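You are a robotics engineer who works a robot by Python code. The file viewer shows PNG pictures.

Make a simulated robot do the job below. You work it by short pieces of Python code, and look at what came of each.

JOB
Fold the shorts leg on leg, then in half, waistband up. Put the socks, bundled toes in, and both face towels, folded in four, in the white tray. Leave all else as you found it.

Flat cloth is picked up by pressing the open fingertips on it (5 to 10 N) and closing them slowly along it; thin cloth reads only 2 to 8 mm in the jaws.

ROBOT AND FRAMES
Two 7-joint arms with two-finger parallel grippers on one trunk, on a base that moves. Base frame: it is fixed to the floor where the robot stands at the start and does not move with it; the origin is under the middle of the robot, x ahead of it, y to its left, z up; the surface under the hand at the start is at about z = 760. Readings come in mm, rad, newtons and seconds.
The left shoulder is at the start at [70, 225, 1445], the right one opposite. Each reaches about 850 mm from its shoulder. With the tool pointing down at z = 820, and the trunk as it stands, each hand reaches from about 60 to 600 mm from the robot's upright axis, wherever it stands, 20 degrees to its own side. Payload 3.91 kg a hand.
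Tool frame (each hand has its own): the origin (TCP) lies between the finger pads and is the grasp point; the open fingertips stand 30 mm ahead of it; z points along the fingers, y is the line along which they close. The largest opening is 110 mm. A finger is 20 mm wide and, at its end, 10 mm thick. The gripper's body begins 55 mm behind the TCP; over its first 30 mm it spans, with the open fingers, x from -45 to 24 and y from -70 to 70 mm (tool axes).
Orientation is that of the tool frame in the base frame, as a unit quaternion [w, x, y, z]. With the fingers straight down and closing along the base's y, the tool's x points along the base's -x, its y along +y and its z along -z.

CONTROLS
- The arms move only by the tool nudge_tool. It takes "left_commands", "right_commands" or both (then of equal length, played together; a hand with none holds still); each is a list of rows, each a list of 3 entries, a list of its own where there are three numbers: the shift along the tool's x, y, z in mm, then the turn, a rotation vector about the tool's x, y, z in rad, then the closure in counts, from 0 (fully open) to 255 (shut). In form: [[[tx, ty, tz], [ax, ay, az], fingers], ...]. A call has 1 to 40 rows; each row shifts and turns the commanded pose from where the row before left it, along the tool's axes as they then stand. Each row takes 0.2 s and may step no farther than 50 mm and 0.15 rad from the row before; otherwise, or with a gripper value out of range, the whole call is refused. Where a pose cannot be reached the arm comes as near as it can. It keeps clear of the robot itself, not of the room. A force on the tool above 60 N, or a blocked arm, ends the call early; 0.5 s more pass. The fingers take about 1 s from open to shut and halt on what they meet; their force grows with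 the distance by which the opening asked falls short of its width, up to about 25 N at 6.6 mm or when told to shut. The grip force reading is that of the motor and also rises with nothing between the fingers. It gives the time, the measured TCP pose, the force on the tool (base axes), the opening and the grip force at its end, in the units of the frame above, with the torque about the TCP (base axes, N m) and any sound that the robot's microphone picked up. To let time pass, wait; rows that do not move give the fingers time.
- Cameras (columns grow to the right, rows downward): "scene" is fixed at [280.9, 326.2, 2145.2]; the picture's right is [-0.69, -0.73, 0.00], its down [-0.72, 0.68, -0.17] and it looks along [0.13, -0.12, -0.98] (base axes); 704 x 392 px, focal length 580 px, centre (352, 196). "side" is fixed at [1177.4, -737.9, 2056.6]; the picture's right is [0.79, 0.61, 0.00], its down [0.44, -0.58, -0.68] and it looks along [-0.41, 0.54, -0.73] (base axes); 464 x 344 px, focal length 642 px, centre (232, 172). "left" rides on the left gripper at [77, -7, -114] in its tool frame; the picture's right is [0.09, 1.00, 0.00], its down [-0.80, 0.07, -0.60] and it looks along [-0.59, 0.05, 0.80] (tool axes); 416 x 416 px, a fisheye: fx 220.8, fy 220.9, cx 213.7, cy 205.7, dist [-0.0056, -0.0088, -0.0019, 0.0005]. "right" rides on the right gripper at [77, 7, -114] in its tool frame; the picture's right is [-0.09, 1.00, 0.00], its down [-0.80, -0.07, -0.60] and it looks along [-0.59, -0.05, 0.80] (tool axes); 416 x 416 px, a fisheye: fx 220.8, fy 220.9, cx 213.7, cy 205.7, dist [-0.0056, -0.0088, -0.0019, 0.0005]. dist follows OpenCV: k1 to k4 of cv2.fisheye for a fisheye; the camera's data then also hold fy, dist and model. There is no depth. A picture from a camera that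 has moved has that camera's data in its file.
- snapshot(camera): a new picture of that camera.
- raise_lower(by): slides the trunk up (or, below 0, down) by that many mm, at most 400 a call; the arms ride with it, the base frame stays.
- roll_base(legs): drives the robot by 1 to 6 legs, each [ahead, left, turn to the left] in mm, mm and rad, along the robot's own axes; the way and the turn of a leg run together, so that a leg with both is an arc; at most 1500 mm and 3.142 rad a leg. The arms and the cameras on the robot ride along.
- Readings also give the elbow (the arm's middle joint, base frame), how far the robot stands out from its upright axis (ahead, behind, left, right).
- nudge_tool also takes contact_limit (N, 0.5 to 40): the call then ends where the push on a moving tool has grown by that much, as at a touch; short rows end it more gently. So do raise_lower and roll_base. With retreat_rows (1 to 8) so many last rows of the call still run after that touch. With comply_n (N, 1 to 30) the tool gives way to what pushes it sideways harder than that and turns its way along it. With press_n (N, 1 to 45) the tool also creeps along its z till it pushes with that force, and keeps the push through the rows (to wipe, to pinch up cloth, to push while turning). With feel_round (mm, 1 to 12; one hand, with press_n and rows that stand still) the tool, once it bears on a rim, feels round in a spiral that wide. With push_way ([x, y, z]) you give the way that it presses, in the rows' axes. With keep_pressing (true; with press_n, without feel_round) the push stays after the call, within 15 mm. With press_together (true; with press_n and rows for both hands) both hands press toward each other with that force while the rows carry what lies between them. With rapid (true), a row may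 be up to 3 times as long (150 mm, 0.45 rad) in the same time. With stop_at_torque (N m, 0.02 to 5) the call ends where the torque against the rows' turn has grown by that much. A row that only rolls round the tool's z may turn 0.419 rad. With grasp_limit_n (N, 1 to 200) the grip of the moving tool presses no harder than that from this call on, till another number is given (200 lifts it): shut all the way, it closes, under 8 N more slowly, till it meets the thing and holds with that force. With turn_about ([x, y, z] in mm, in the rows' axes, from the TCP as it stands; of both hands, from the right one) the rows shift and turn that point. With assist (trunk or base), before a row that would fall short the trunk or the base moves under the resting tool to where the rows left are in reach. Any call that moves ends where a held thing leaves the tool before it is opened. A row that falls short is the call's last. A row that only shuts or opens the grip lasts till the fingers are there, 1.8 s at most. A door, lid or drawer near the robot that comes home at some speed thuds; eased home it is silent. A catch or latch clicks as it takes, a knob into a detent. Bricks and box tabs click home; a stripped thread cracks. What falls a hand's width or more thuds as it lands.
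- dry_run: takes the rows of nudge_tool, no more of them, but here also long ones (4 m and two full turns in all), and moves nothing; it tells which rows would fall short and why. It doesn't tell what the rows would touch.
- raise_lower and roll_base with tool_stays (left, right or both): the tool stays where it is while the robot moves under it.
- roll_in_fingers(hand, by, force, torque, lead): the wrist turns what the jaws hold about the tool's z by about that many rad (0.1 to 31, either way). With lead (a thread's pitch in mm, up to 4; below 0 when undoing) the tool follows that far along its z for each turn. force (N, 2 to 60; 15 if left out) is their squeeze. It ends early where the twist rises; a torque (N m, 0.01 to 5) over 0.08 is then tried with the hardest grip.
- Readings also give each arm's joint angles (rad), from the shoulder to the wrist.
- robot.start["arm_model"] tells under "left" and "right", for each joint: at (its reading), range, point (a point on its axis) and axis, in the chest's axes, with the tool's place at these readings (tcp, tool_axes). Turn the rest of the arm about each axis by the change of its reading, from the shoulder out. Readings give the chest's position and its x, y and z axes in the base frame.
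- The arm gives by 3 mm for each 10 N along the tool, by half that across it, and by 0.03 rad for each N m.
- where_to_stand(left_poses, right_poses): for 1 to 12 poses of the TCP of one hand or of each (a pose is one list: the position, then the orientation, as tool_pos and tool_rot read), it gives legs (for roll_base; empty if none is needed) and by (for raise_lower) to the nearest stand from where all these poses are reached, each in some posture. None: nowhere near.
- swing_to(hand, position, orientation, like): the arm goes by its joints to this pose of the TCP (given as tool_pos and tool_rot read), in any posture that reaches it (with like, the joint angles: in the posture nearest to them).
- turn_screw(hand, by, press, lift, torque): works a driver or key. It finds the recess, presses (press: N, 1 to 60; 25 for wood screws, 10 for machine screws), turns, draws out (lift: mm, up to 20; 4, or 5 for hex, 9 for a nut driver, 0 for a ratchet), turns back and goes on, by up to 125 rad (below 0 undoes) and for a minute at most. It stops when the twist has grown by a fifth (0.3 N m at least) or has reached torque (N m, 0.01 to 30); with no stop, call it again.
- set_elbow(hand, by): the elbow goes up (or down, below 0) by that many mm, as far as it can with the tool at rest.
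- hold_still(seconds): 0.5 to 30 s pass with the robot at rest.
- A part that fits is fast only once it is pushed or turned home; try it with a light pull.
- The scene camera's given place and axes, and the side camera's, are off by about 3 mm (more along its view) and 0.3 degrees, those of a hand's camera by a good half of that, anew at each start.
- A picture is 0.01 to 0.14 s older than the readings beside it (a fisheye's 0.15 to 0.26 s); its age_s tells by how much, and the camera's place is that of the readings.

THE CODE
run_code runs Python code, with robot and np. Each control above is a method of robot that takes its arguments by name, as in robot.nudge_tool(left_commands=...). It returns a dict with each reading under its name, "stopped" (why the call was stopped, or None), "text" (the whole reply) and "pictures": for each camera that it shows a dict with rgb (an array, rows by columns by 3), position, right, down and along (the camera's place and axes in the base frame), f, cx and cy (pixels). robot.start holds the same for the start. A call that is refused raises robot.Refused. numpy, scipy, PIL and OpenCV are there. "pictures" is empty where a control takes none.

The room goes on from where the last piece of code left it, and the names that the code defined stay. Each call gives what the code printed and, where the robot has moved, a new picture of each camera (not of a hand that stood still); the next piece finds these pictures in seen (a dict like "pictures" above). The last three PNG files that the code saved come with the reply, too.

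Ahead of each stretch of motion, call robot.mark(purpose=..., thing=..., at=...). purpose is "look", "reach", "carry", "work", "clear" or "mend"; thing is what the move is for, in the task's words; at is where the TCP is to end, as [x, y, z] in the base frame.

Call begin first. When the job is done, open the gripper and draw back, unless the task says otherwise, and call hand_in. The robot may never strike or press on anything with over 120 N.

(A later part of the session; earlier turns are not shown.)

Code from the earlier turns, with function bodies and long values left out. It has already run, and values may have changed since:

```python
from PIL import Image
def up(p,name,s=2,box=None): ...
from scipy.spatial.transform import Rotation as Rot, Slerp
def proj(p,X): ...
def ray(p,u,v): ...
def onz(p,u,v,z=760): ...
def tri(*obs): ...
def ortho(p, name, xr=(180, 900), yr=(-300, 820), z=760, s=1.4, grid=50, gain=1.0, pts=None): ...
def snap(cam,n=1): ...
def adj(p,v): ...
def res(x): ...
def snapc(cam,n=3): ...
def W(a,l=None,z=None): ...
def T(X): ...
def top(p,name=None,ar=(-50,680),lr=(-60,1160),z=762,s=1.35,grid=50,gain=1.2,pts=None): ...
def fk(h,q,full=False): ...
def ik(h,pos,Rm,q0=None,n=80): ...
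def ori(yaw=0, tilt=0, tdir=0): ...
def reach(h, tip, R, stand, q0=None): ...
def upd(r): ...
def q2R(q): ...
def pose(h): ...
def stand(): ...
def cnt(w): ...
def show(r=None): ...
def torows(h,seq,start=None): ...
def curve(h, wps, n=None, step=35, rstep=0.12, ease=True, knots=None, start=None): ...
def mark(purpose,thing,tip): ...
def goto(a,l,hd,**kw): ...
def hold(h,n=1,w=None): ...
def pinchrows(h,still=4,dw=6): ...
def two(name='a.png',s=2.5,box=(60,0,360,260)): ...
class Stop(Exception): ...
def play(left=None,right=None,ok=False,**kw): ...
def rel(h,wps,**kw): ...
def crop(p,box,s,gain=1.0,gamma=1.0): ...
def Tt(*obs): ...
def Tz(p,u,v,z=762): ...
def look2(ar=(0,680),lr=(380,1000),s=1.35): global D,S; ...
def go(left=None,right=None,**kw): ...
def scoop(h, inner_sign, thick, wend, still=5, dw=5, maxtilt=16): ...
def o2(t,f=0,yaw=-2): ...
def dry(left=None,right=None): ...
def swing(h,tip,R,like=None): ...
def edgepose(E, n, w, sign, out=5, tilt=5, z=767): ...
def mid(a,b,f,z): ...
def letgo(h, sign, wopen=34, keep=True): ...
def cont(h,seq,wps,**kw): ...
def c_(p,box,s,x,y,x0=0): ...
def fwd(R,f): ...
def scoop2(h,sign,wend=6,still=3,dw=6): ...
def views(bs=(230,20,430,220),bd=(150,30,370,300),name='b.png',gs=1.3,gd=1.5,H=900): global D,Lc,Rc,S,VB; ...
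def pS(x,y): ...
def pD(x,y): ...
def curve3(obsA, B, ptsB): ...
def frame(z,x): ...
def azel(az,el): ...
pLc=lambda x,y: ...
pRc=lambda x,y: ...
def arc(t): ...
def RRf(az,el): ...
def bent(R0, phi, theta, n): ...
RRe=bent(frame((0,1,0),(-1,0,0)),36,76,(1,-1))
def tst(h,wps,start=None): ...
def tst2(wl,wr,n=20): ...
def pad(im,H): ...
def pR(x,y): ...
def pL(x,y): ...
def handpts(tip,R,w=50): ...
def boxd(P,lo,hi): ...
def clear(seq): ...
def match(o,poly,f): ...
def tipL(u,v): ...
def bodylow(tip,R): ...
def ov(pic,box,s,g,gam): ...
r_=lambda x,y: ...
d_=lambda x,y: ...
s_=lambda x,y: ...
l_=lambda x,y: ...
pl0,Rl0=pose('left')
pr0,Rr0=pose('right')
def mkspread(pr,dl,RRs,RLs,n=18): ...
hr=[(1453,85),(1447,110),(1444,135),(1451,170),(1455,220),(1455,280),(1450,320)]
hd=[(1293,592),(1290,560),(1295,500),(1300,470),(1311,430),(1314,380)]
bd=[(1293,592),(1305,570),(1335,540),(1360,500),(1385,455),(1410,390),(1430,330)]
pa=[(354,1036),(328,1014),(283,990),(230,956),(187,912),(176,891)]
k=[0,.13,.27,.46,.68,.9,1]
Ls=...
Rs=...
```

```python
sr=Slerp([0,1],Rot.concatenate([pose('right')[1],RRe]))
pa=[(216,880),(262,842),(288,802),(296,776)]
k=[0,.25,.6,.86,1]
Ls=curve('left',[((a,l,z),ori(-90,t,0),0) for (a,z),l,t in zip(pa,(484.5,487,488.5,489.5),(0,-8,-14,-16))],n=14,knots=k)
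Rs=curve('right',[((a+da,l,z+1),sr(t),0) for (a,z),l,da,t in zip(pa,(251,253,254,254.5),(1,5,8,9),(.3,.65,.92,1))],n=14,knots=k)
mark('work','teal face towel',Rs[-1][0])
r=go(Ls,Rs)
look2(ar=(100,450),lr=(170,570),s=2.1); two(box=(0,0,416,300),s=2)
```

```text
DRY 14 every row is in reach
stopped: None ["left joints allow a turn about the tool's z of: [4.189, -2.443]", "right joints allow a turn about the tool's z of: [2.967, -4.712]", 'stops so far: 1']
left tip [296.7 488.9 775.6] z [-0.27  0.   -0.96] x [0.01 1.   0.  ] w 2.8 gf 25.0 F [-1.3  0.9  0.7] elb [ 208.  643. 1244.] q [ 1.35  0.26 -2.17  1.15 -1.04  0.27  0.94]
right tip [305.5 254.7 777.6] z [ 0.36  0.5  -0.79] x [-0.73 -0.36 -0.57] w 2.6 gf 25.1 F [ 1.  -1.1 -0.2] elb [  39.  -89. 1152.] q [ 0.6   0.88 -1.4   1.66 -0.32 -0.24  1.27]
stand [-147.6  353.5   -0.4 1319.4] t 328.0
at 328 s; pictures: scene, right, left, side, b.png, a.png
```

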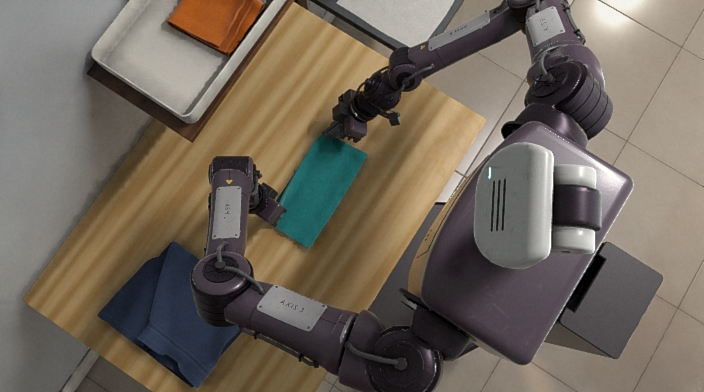

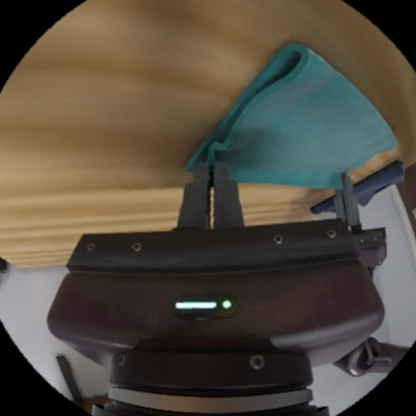

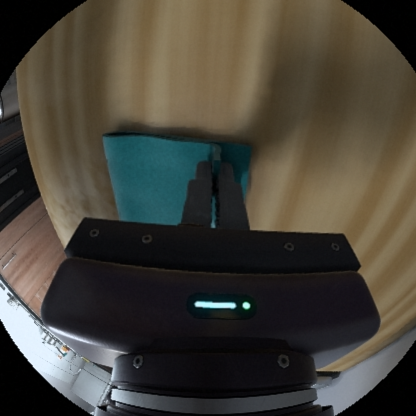

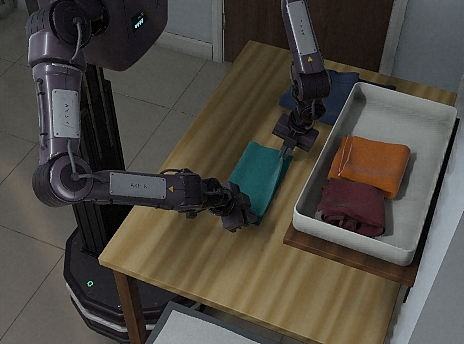

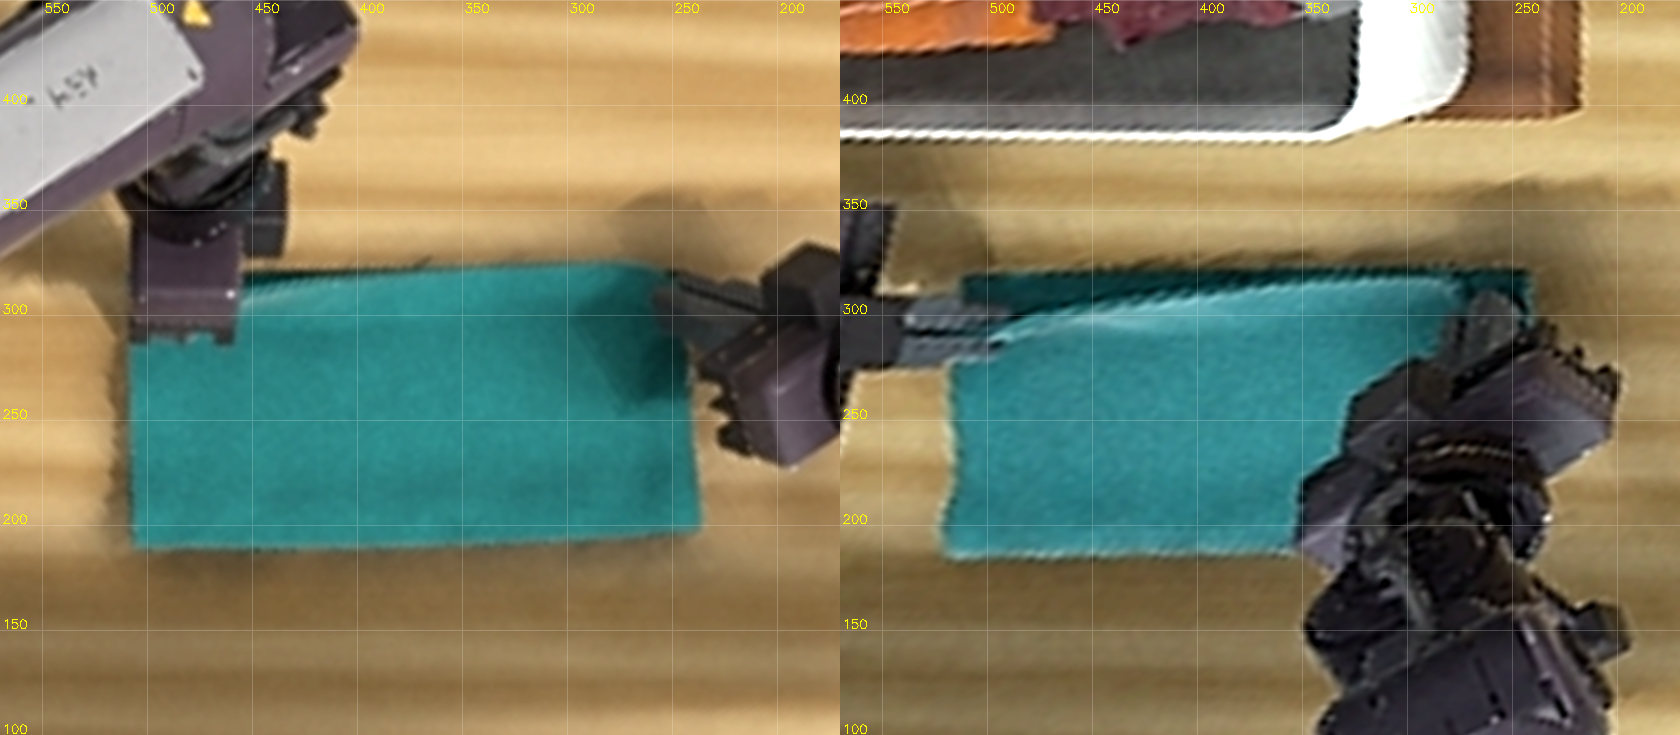

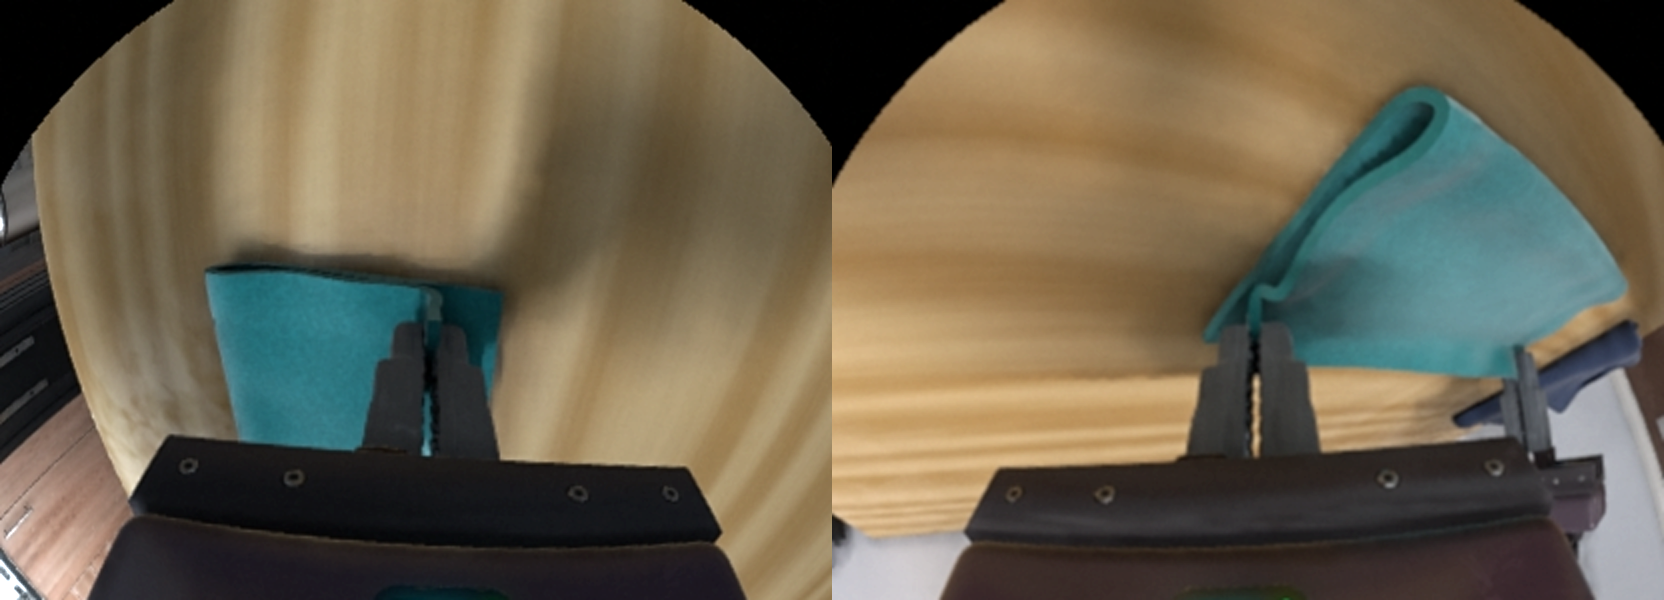

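```python
Ls=letgo('left',-1,28); Rs=letgo('right',1,26)
pl,Rl,_=Ls[-1]; pr_,Rr,_=Rs[-1]
Ls=cont('left',Ls,[(pl+[12,3,16],Rl,32),(pl+[10,8,50],ori(-70,8,180),38),((256,493,850),ori(0,5,-90),44)],n=17,knots=[0,.16,.36,1])
Rs=cont('right',Rs,[(pr_+[6,-10,16],Rr,32),(pr_+[6,-35,55],Slerp([0,1],Rot.concatenate([Rr,ori(0,5,90)]))(.2),38),((262,105,870),ori(0,5,90),50)],n=17,knots=[0,.16,.36,1])
mark('clear','teal face towel',Ls[-1][0])
r=go(Ls,Rs)
look2(ar=(100,450),lr=(170,570),s=2.1)
Lc=snapc('left',3); Rc=snapc('right',3)
Image.fromarray(np.hstack([top(Lc,None,ar=(150,360),lr=(400,560),z=766,s=4,grid=20,gain=1.3),top(Rc,None,ar=(150,360),lr=(180,340),z=764,s=4,grid=20,gain=1.2)])).save('a.png')
```

```text
DRY 21 every row is in reach
stopped: None ["left joints allow a turn about the tool's z of: [5.934, -0.349]", "right joints allow a turn about the tool's z of: [0.698, -5.411]", 'stops so far: 1']
left tip [256.5 493.4 850.1] z [-0.01 -0.09 -1.  ] x [-1.   -0.    0.01] w 44.8 gf 0.0 F [ 0.2 -0.4  0.4] elb [ 151.  765. 1249.] q [ 1.3   0.73 -1.82  1.81 -1.12 -0.25  2.61]
right tip [262.2 104.4 870.5] z [-0.    0.09 -1.  ] x [-1.   -0.01  0.  ] w 50.8 gf 0.1 F [ 2.4 -0.1  0.2] elb [  57. -117. 1217.] q [ 0.9   1.03 -1.25  1.82 -1.33 -0.32  2.24]
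stand [-147.6  353.5   -0.4 1317.7] t 332.7
at 333 s; pictures: scene, right, left, side, b.png, a.png
```

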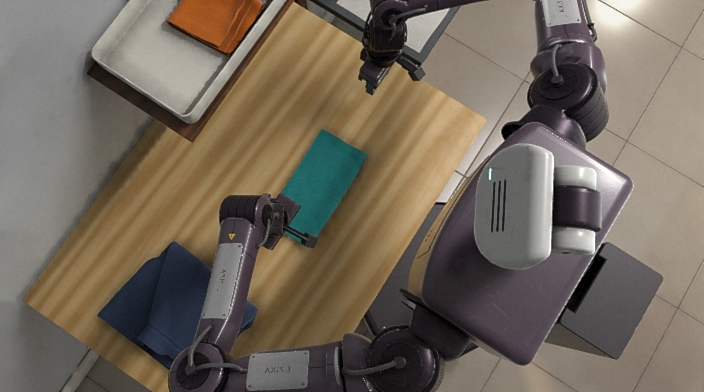

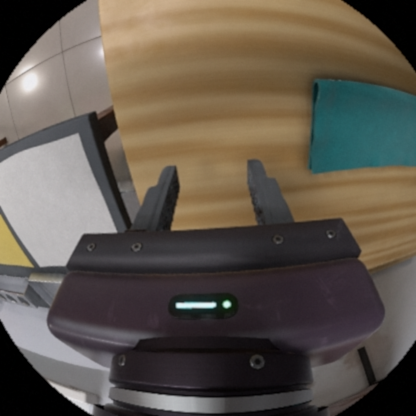

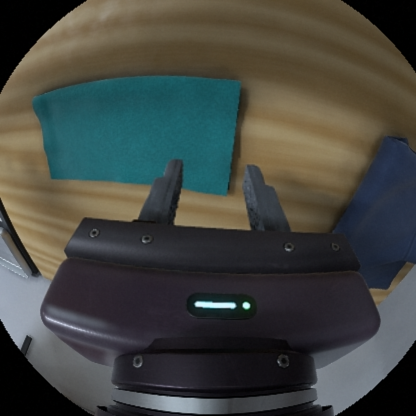

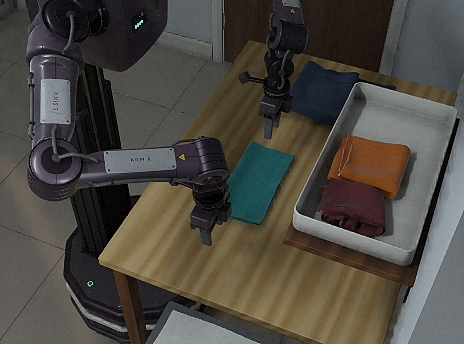

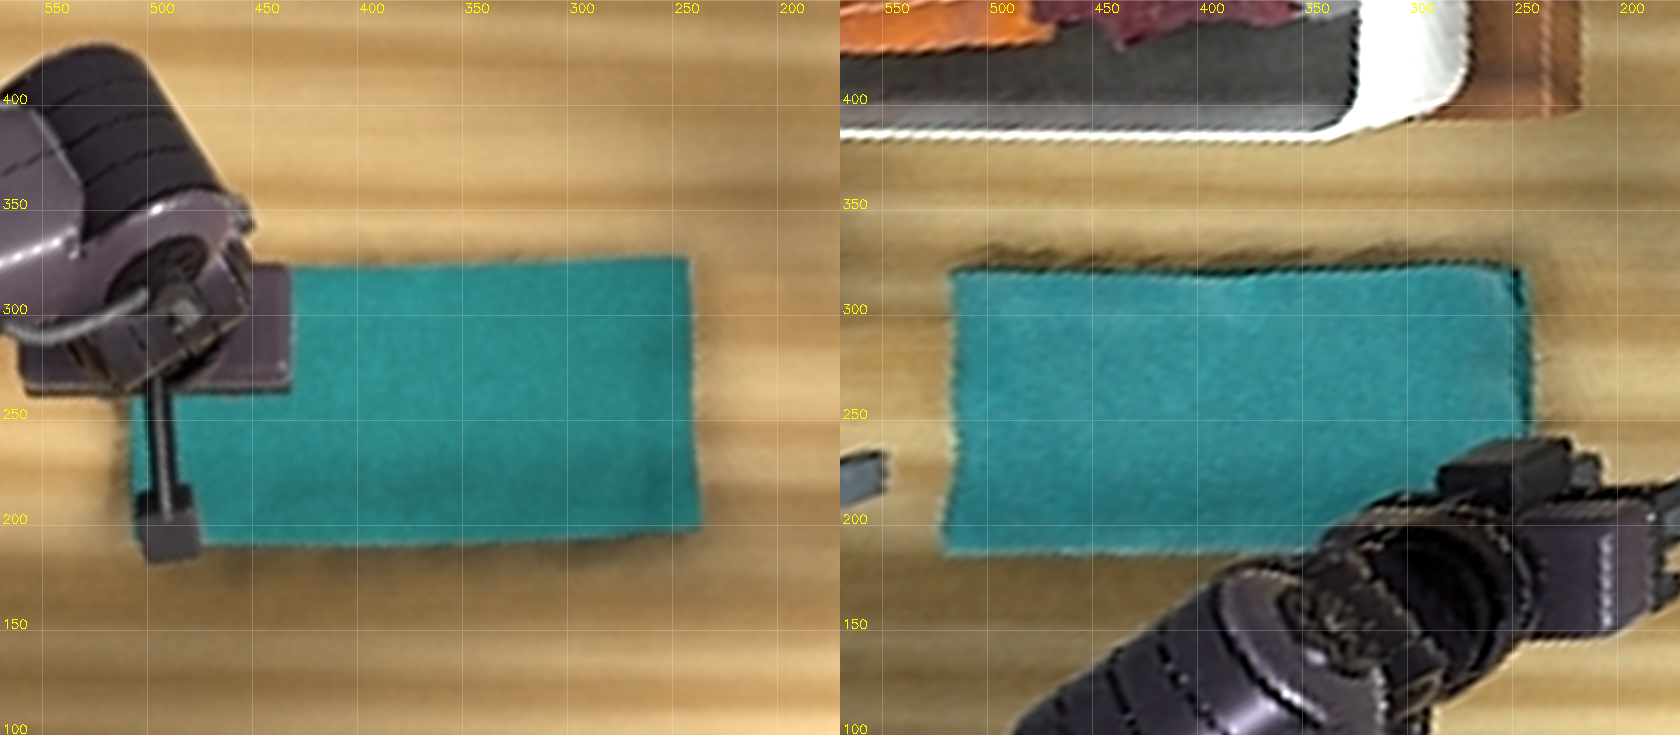

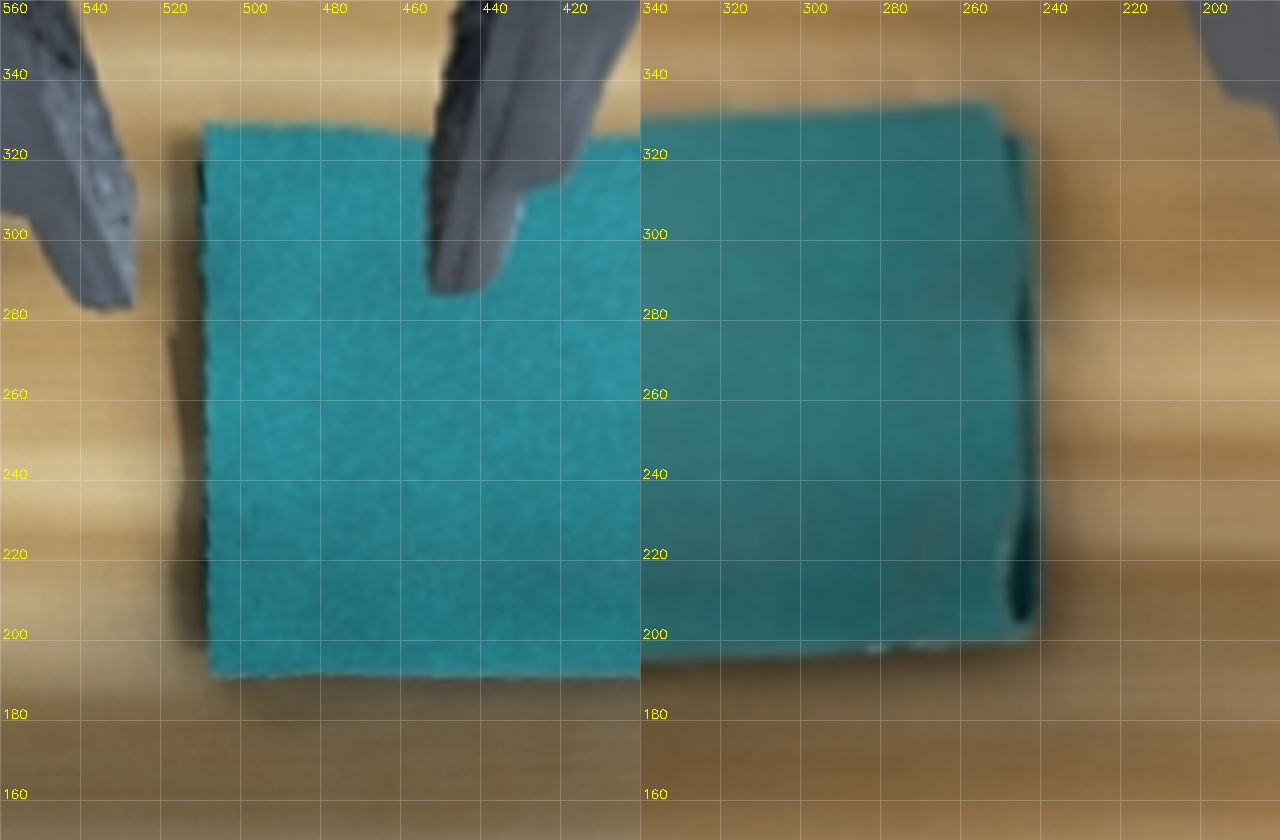

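```python
p1,R1=edgepose((259,508.5),(-0.01,1),43,-1,out=5,tilt=6,z=768)
seq=curve('left',[(p1+[0,0,25],R1,43),(p1,R1,43)],n=7)
mark('reach','teal face towel',p1)
r=go(seq,quiet=True)
r=play(scoop('left',-1,4,9,still=3,dw=6,maxtilt=12),press_n=6)
two(box=(60,60,360,260),s=2.7); look2(ar=(100,450),lr=(170,570),s=2.1)
```

```text
DRY 7 every row is in reach
stopped: None ["left joints allow a turn about the tool's z of: [5.76, -0.698]", 'stops so far: 1']
left tip [259.3 474.4 766.5] z [-0.   -0.21 -0.98] x [-1.   -0.01  0.  ] w 9.0 gf 25.3 F [0.8 3.4 6. ] elb [ 142.  753. 1206.] q [ 1.12  0.68 -1.86  1.6  -0.82 -0.22  2.4 ]
right tip [262.  104.6 870.7] z [ 0.    0.09 -1.  ] x [-1.   -0.01 -0.  ] w 50.8 gf 0.0 F [ 1.6  0.8 -0.8] elb [  57. -117. 1217.] q [ 0.9   1.03 -1.25  1.82 -1.32 -0.32  2.23]
stand [-147.6  353.5   -0.4 1318.4] t 337.0
at 337 s; pictures: scene, left, side, a.png, b.png
```

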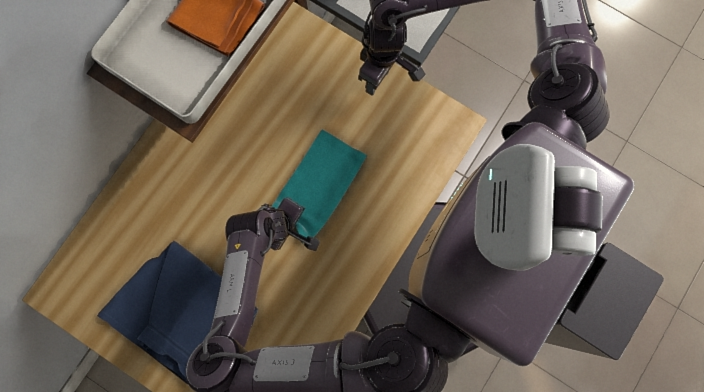

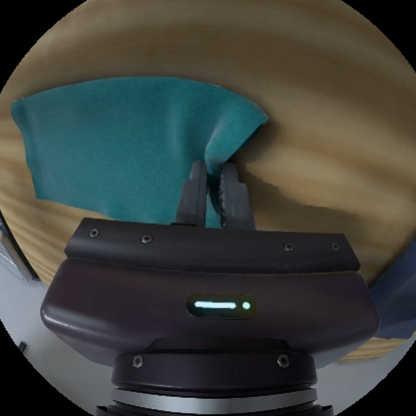

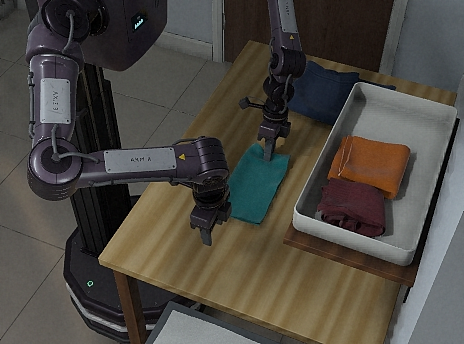

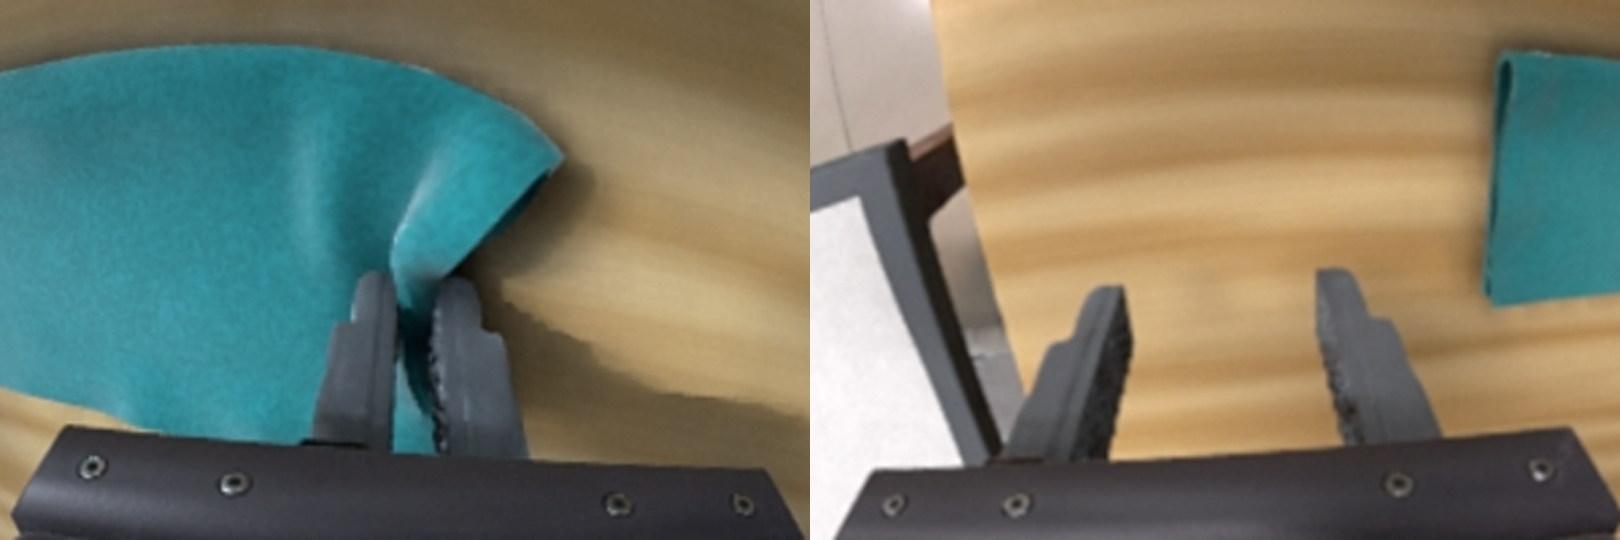

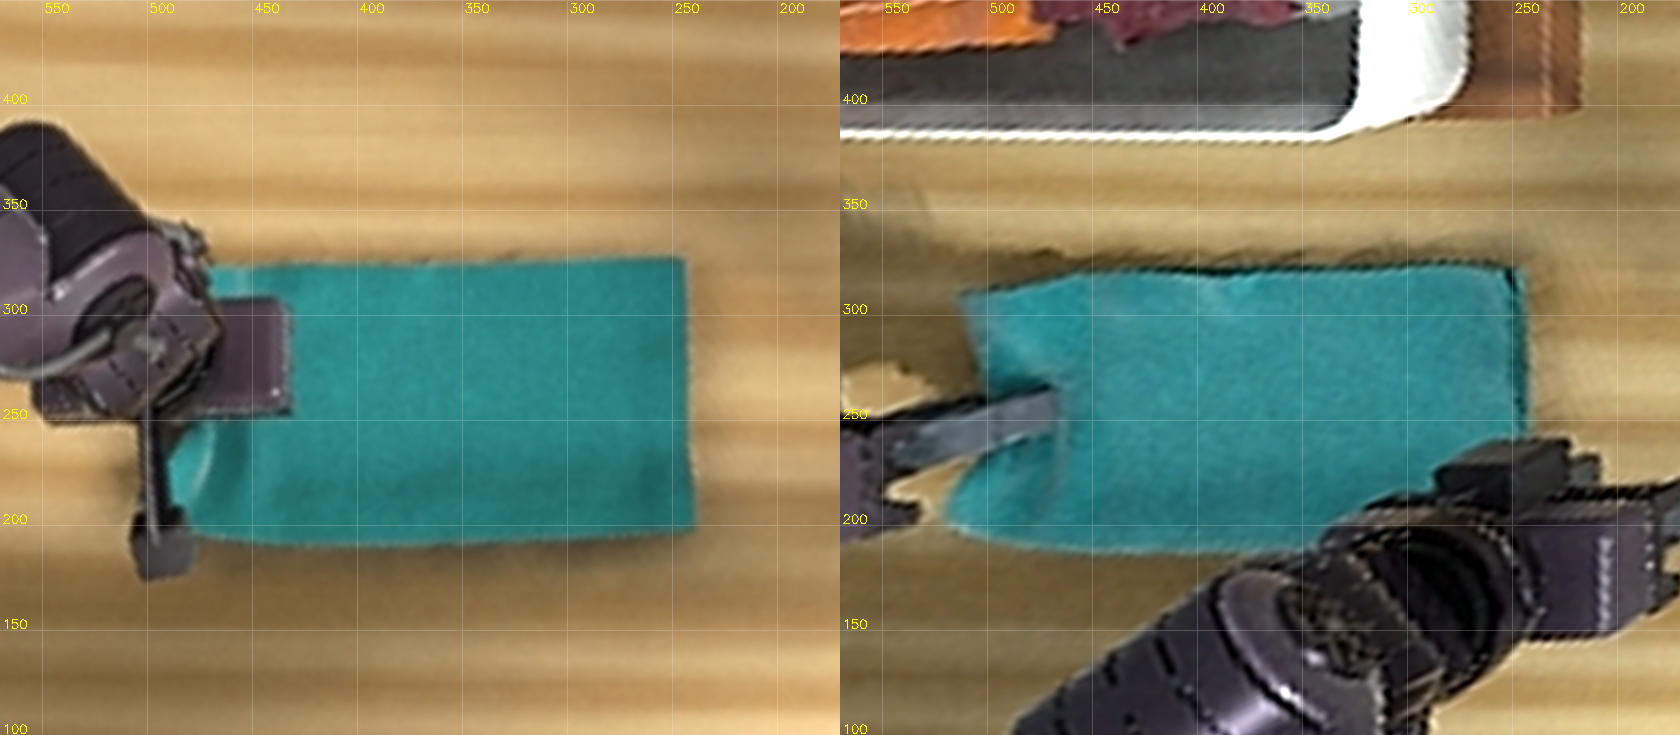

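```python
p,R=pose('left')
for lean in (12,10,8,6):
    seq=curve('left',[(p+[0,-1,6],R,0),((259,459,812),ori(0,8,-90),0),((260,392,856),ori(1,0,90),0),((262,322,835),ori(2,lean*.7,90),0),((263,296,800),ori(2,lean,90),0),((263,289,783),ori(2,lean,90),0)],n=19,knots=[0,.12,.28,.52,.75,.9,1])
    tx=dry(seq); print(lean,tx[:160])
    if 'every' in tx: break
mark('work','teal face towel',seq[-1][0])
r=go(seq)
two(box=(0,0,416,300),s=2); look2(ar=(100,450),lr=(170,570),s=2.1)
```

```text
12 every row is in reach
DRY 19 every row is in reach
stopped: None ["left joints allow a turn about the tool's z of: [0.698, -0.349]", 'stops so far: 1']
left tip [263.1 288.  780.8] z [ 0.    0.21 -0.98] x [-1.   -0.03 -0.01] w 7.8 gf 23.9 F [-0.4 -0.2  3.2] elb [ 174.  474. 1191.] q [ 1.13 -0.3  -1.91  0.82 -1.33 -0.26  2.81]
right tip [262.1 103.8 870.5] z [ 0.    0.09 -1.  ] x [-1.   -0.01 -0.  ] w 50.8 gf 0.0 F [ 0.7  0.7 -0.4] elb [  57. -117. 1217.] q [ 0.9   1.03 -1.25  1.82 -1.33 -0.32  2.24]
stand [-147.6  353.5   -0.4 1317.9] t 341.2
at 341 s; pictures: scene, left, side, a.png, b.png
```

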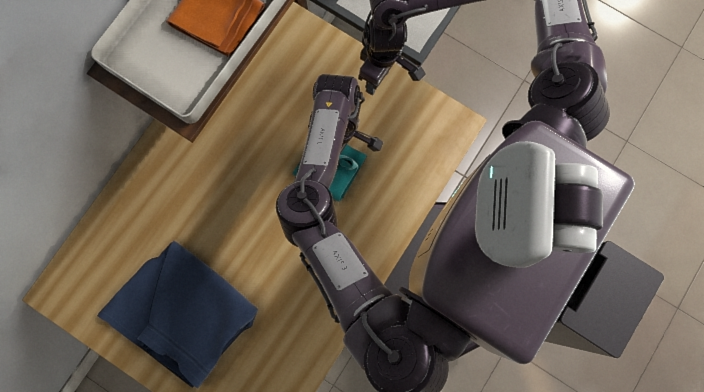

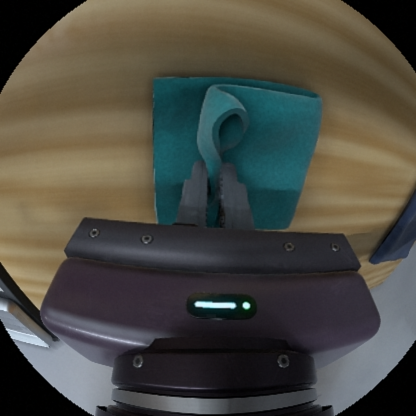

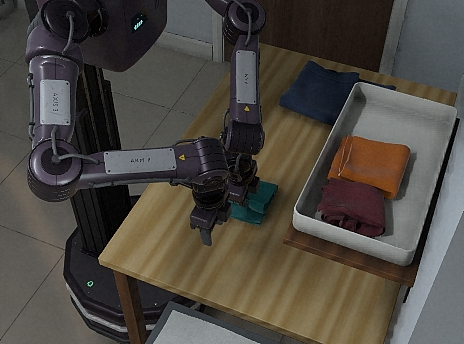

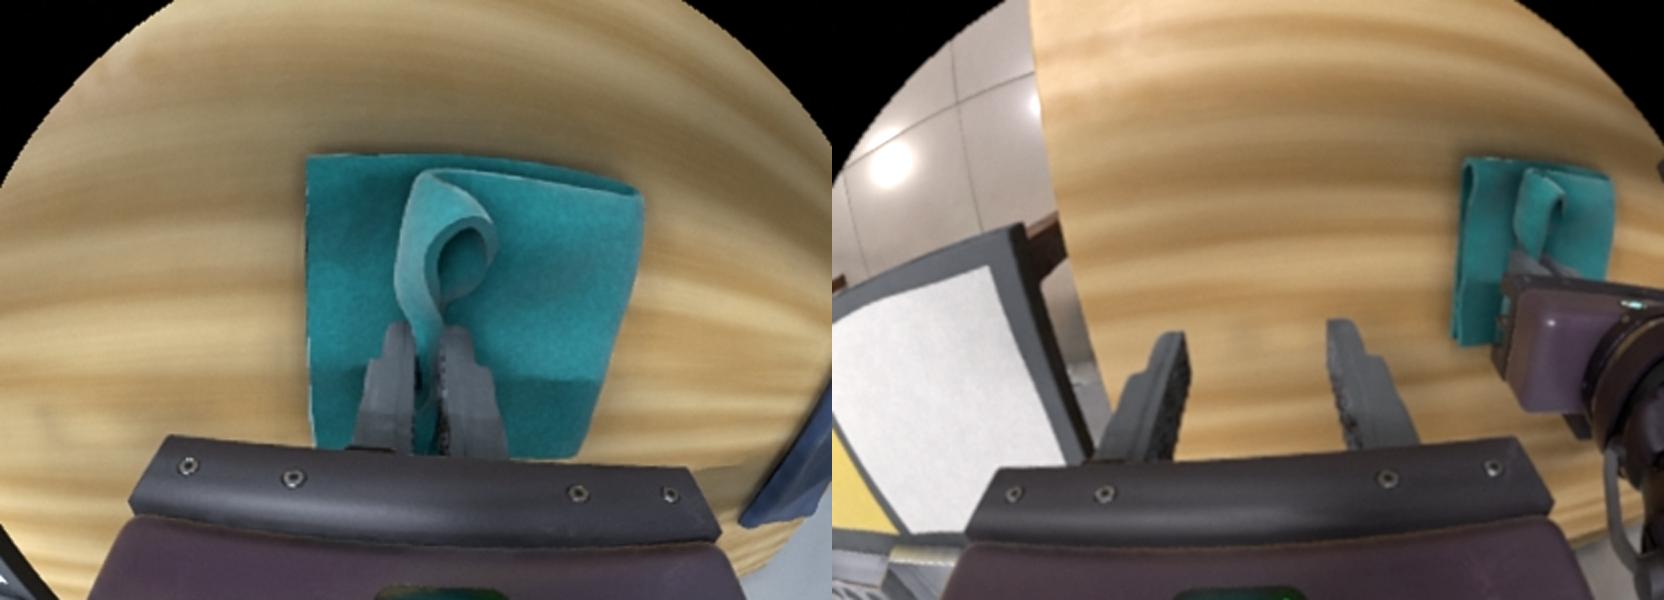

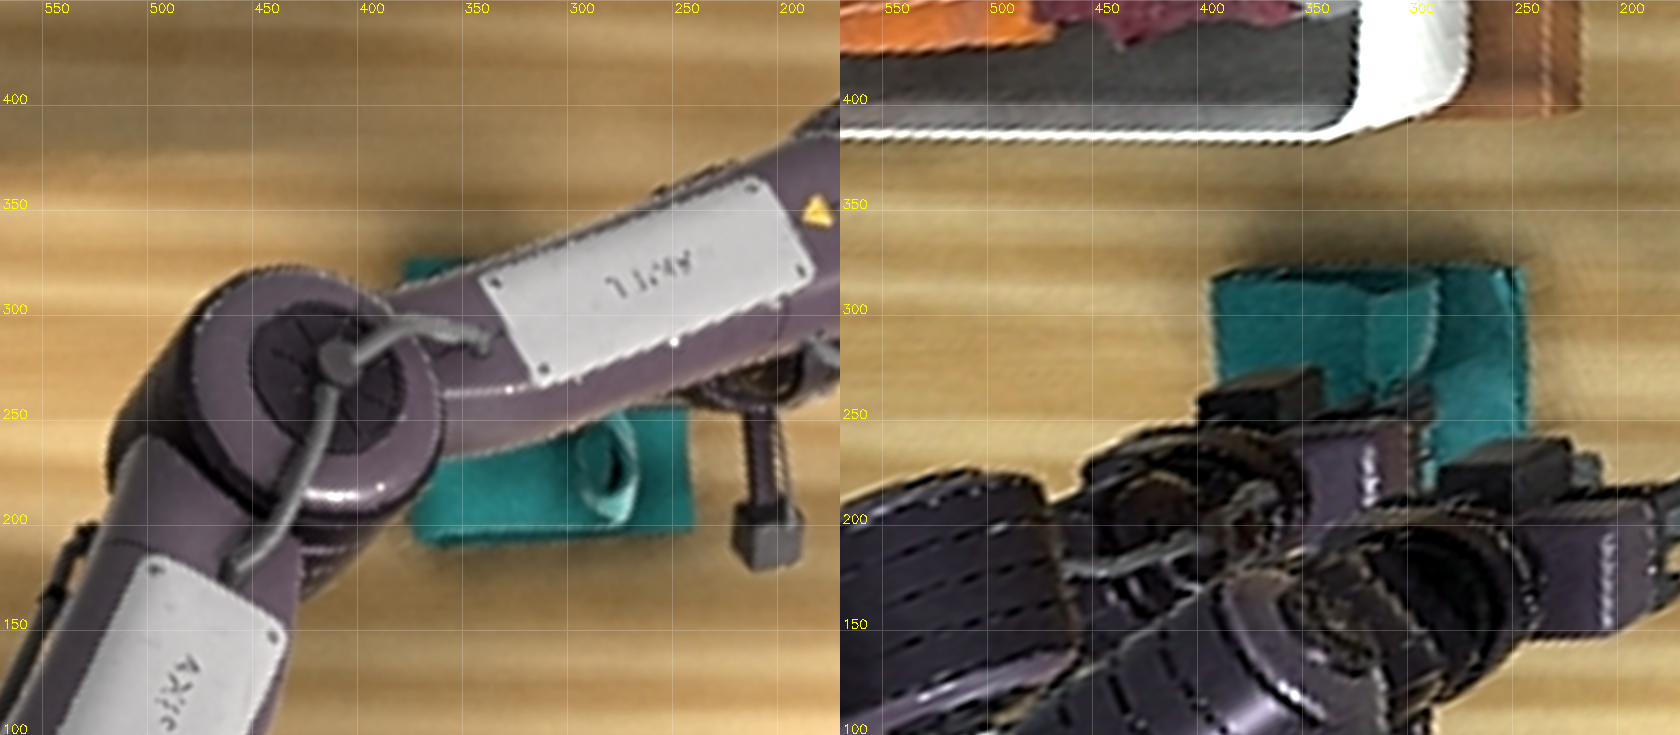

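```python
p,R=pose('left')
seq=[(p+[0,-(w-8)/2,dz],ori(2,ln,90),w) for w,dz,ln in ((16,2,11),(27,4,9),(38,6,7),(50,7,5.5),(52,8,5))]
mark('clear','teal face towel',seq[-1][0])
r=go(seq)
two(box=(0,0,416,300),s=2)
```

```text
DRY 5 every row is in reach
stopped: None ["left joints allow a turn about the tool's z of: [1.92, -0.698]", 'stops so far: 1']
left tip [263.3 266.1 788.5] z [ 0.    0.09 -1.  ] x [-1.   -0.03 -0.  ] w 53.2 gf 0.0 F [ 1.3  1.1 -0.4] elb [ 184.  494. 1196.] q [ 1.16 -0.22 -1.88  0.95 -1.25 -0.24  2.82]
right tip [262.4 103.8 870.2] z [ 0.    0.09 -1.  ] x [-1.   -0.01 -0.  ] w 50.8 gf 0.2 F [1.4 0.9 0.1] elb [  57. -117. 1217.] q [ 0.9   1.03 -1.25  1.82 -1.33 -0.32  2.24]
stand [-147.6  353.5   -0.4 1317.8] t 343.0
at 343 s; pictures: scene, left, side, a.png
```

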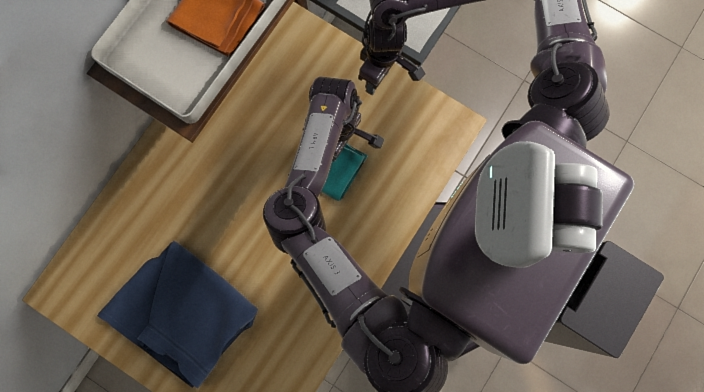

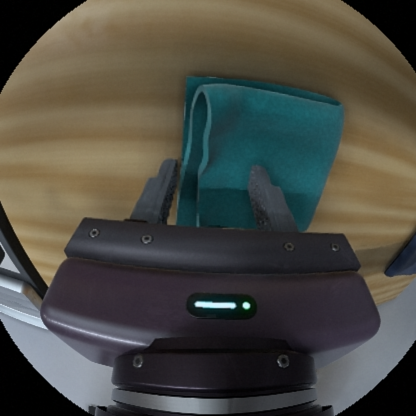

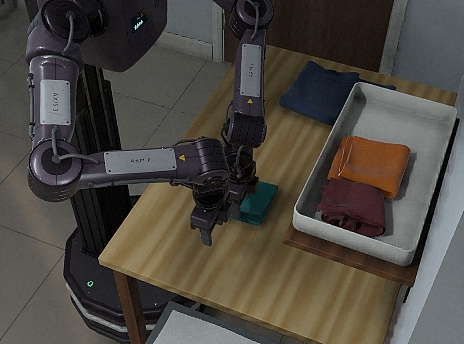

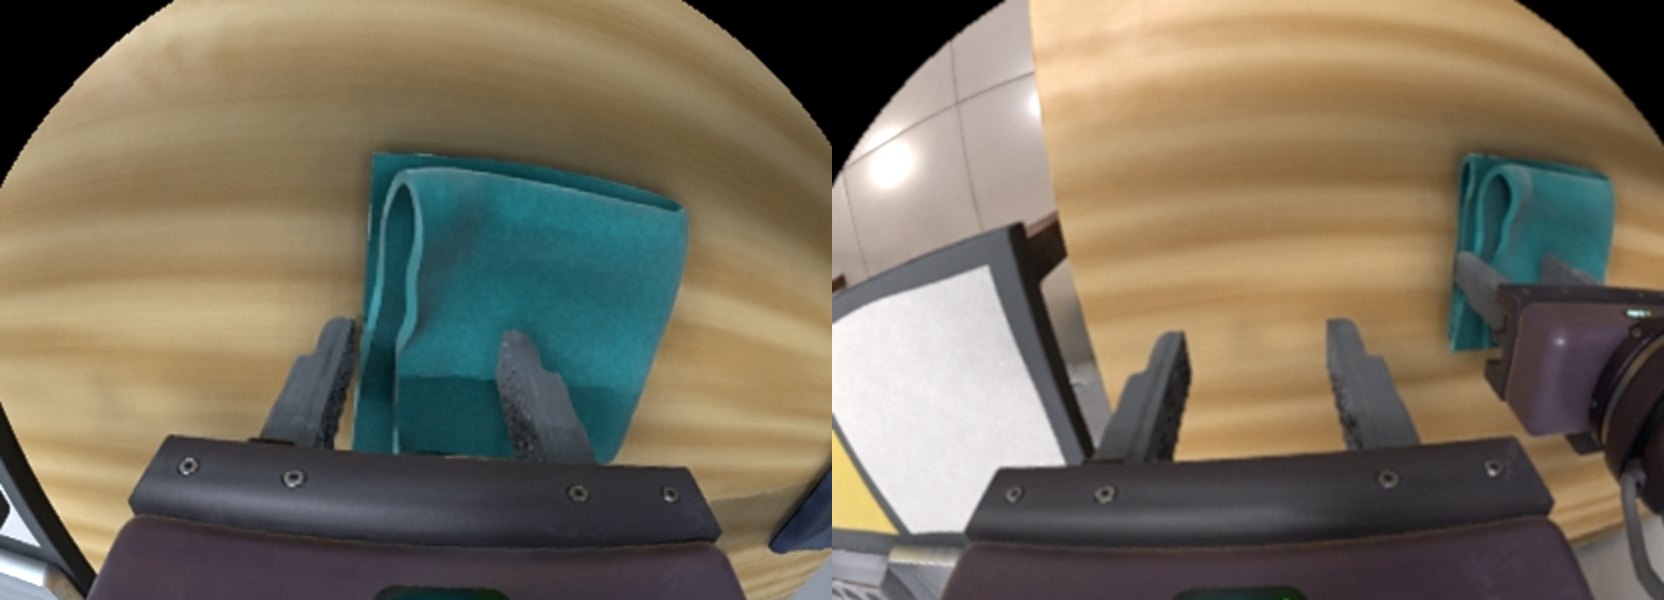

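```python
p,R=pose('left')
RLp=frame(azel(-45,-40),(0,0,-1))
sl=Slerp([0,1],Rot.concatenate([ori(0,0,0),RLp]))
Ls=curve('left',[(p+[0,-3,14],ori(1,3,90),54),(p+[0,4,55],ori(0,0,90),56),((245,395,890),sl(.35),65),((190,530,930),RLp,80)],n=18,knots=[0,.14,.3,.62,1])
p1,R1=edgepose((262,242),(0.03,-1),53,1,out=5,tilt=10,z=771)
Rs=hold('right',7)+curve('right',[(p1+[0,-12,60],R1,53)],n=11)
mark('clear','teal face towel',Ls[-1][0])
r=go(Ls,Rs)
two(box=(0,0,416,300),s=2); look2(ar=(130,420),lr=(170,450),s=2.8)
```

```text
DRY 18 every row is in reach
stopped: None ["left joints allow a turn about the tool's z of: [3.84, -2.094]", "right joints allow a turn about the tool's z of: [0.698, -5.76]", 'stops so far: 1']
left tip [189.3 530.4 929.5] z [ 0.55 -0.54 -0.64] x [-0.45  0.45 -0.77] w 79.2 gf 0.0 F [ 2.3 -0.7 -0.4] elb [ -75.  881. 1306.] q [ 1.09  1.6  -2.18  2.36  0.19 -0.18  0.83]
right tip [261.5 251.7 830.7] z [-0.01  0.17 -0.98] x [-1.   -0.02  0.  ] w 53.8 gf 0.1 F [ 1.5  0.7 -1. ] elb [ 109.  -42. 1161.] q [ 0.85  0.68 -1.3   1.68 -1.26 -0.44  2.36]
stand [-147.6  353.5   -0.4 1318.7] t 347.8
at 348 s; pictures: scene, right, left, side, a.png, b.png
```

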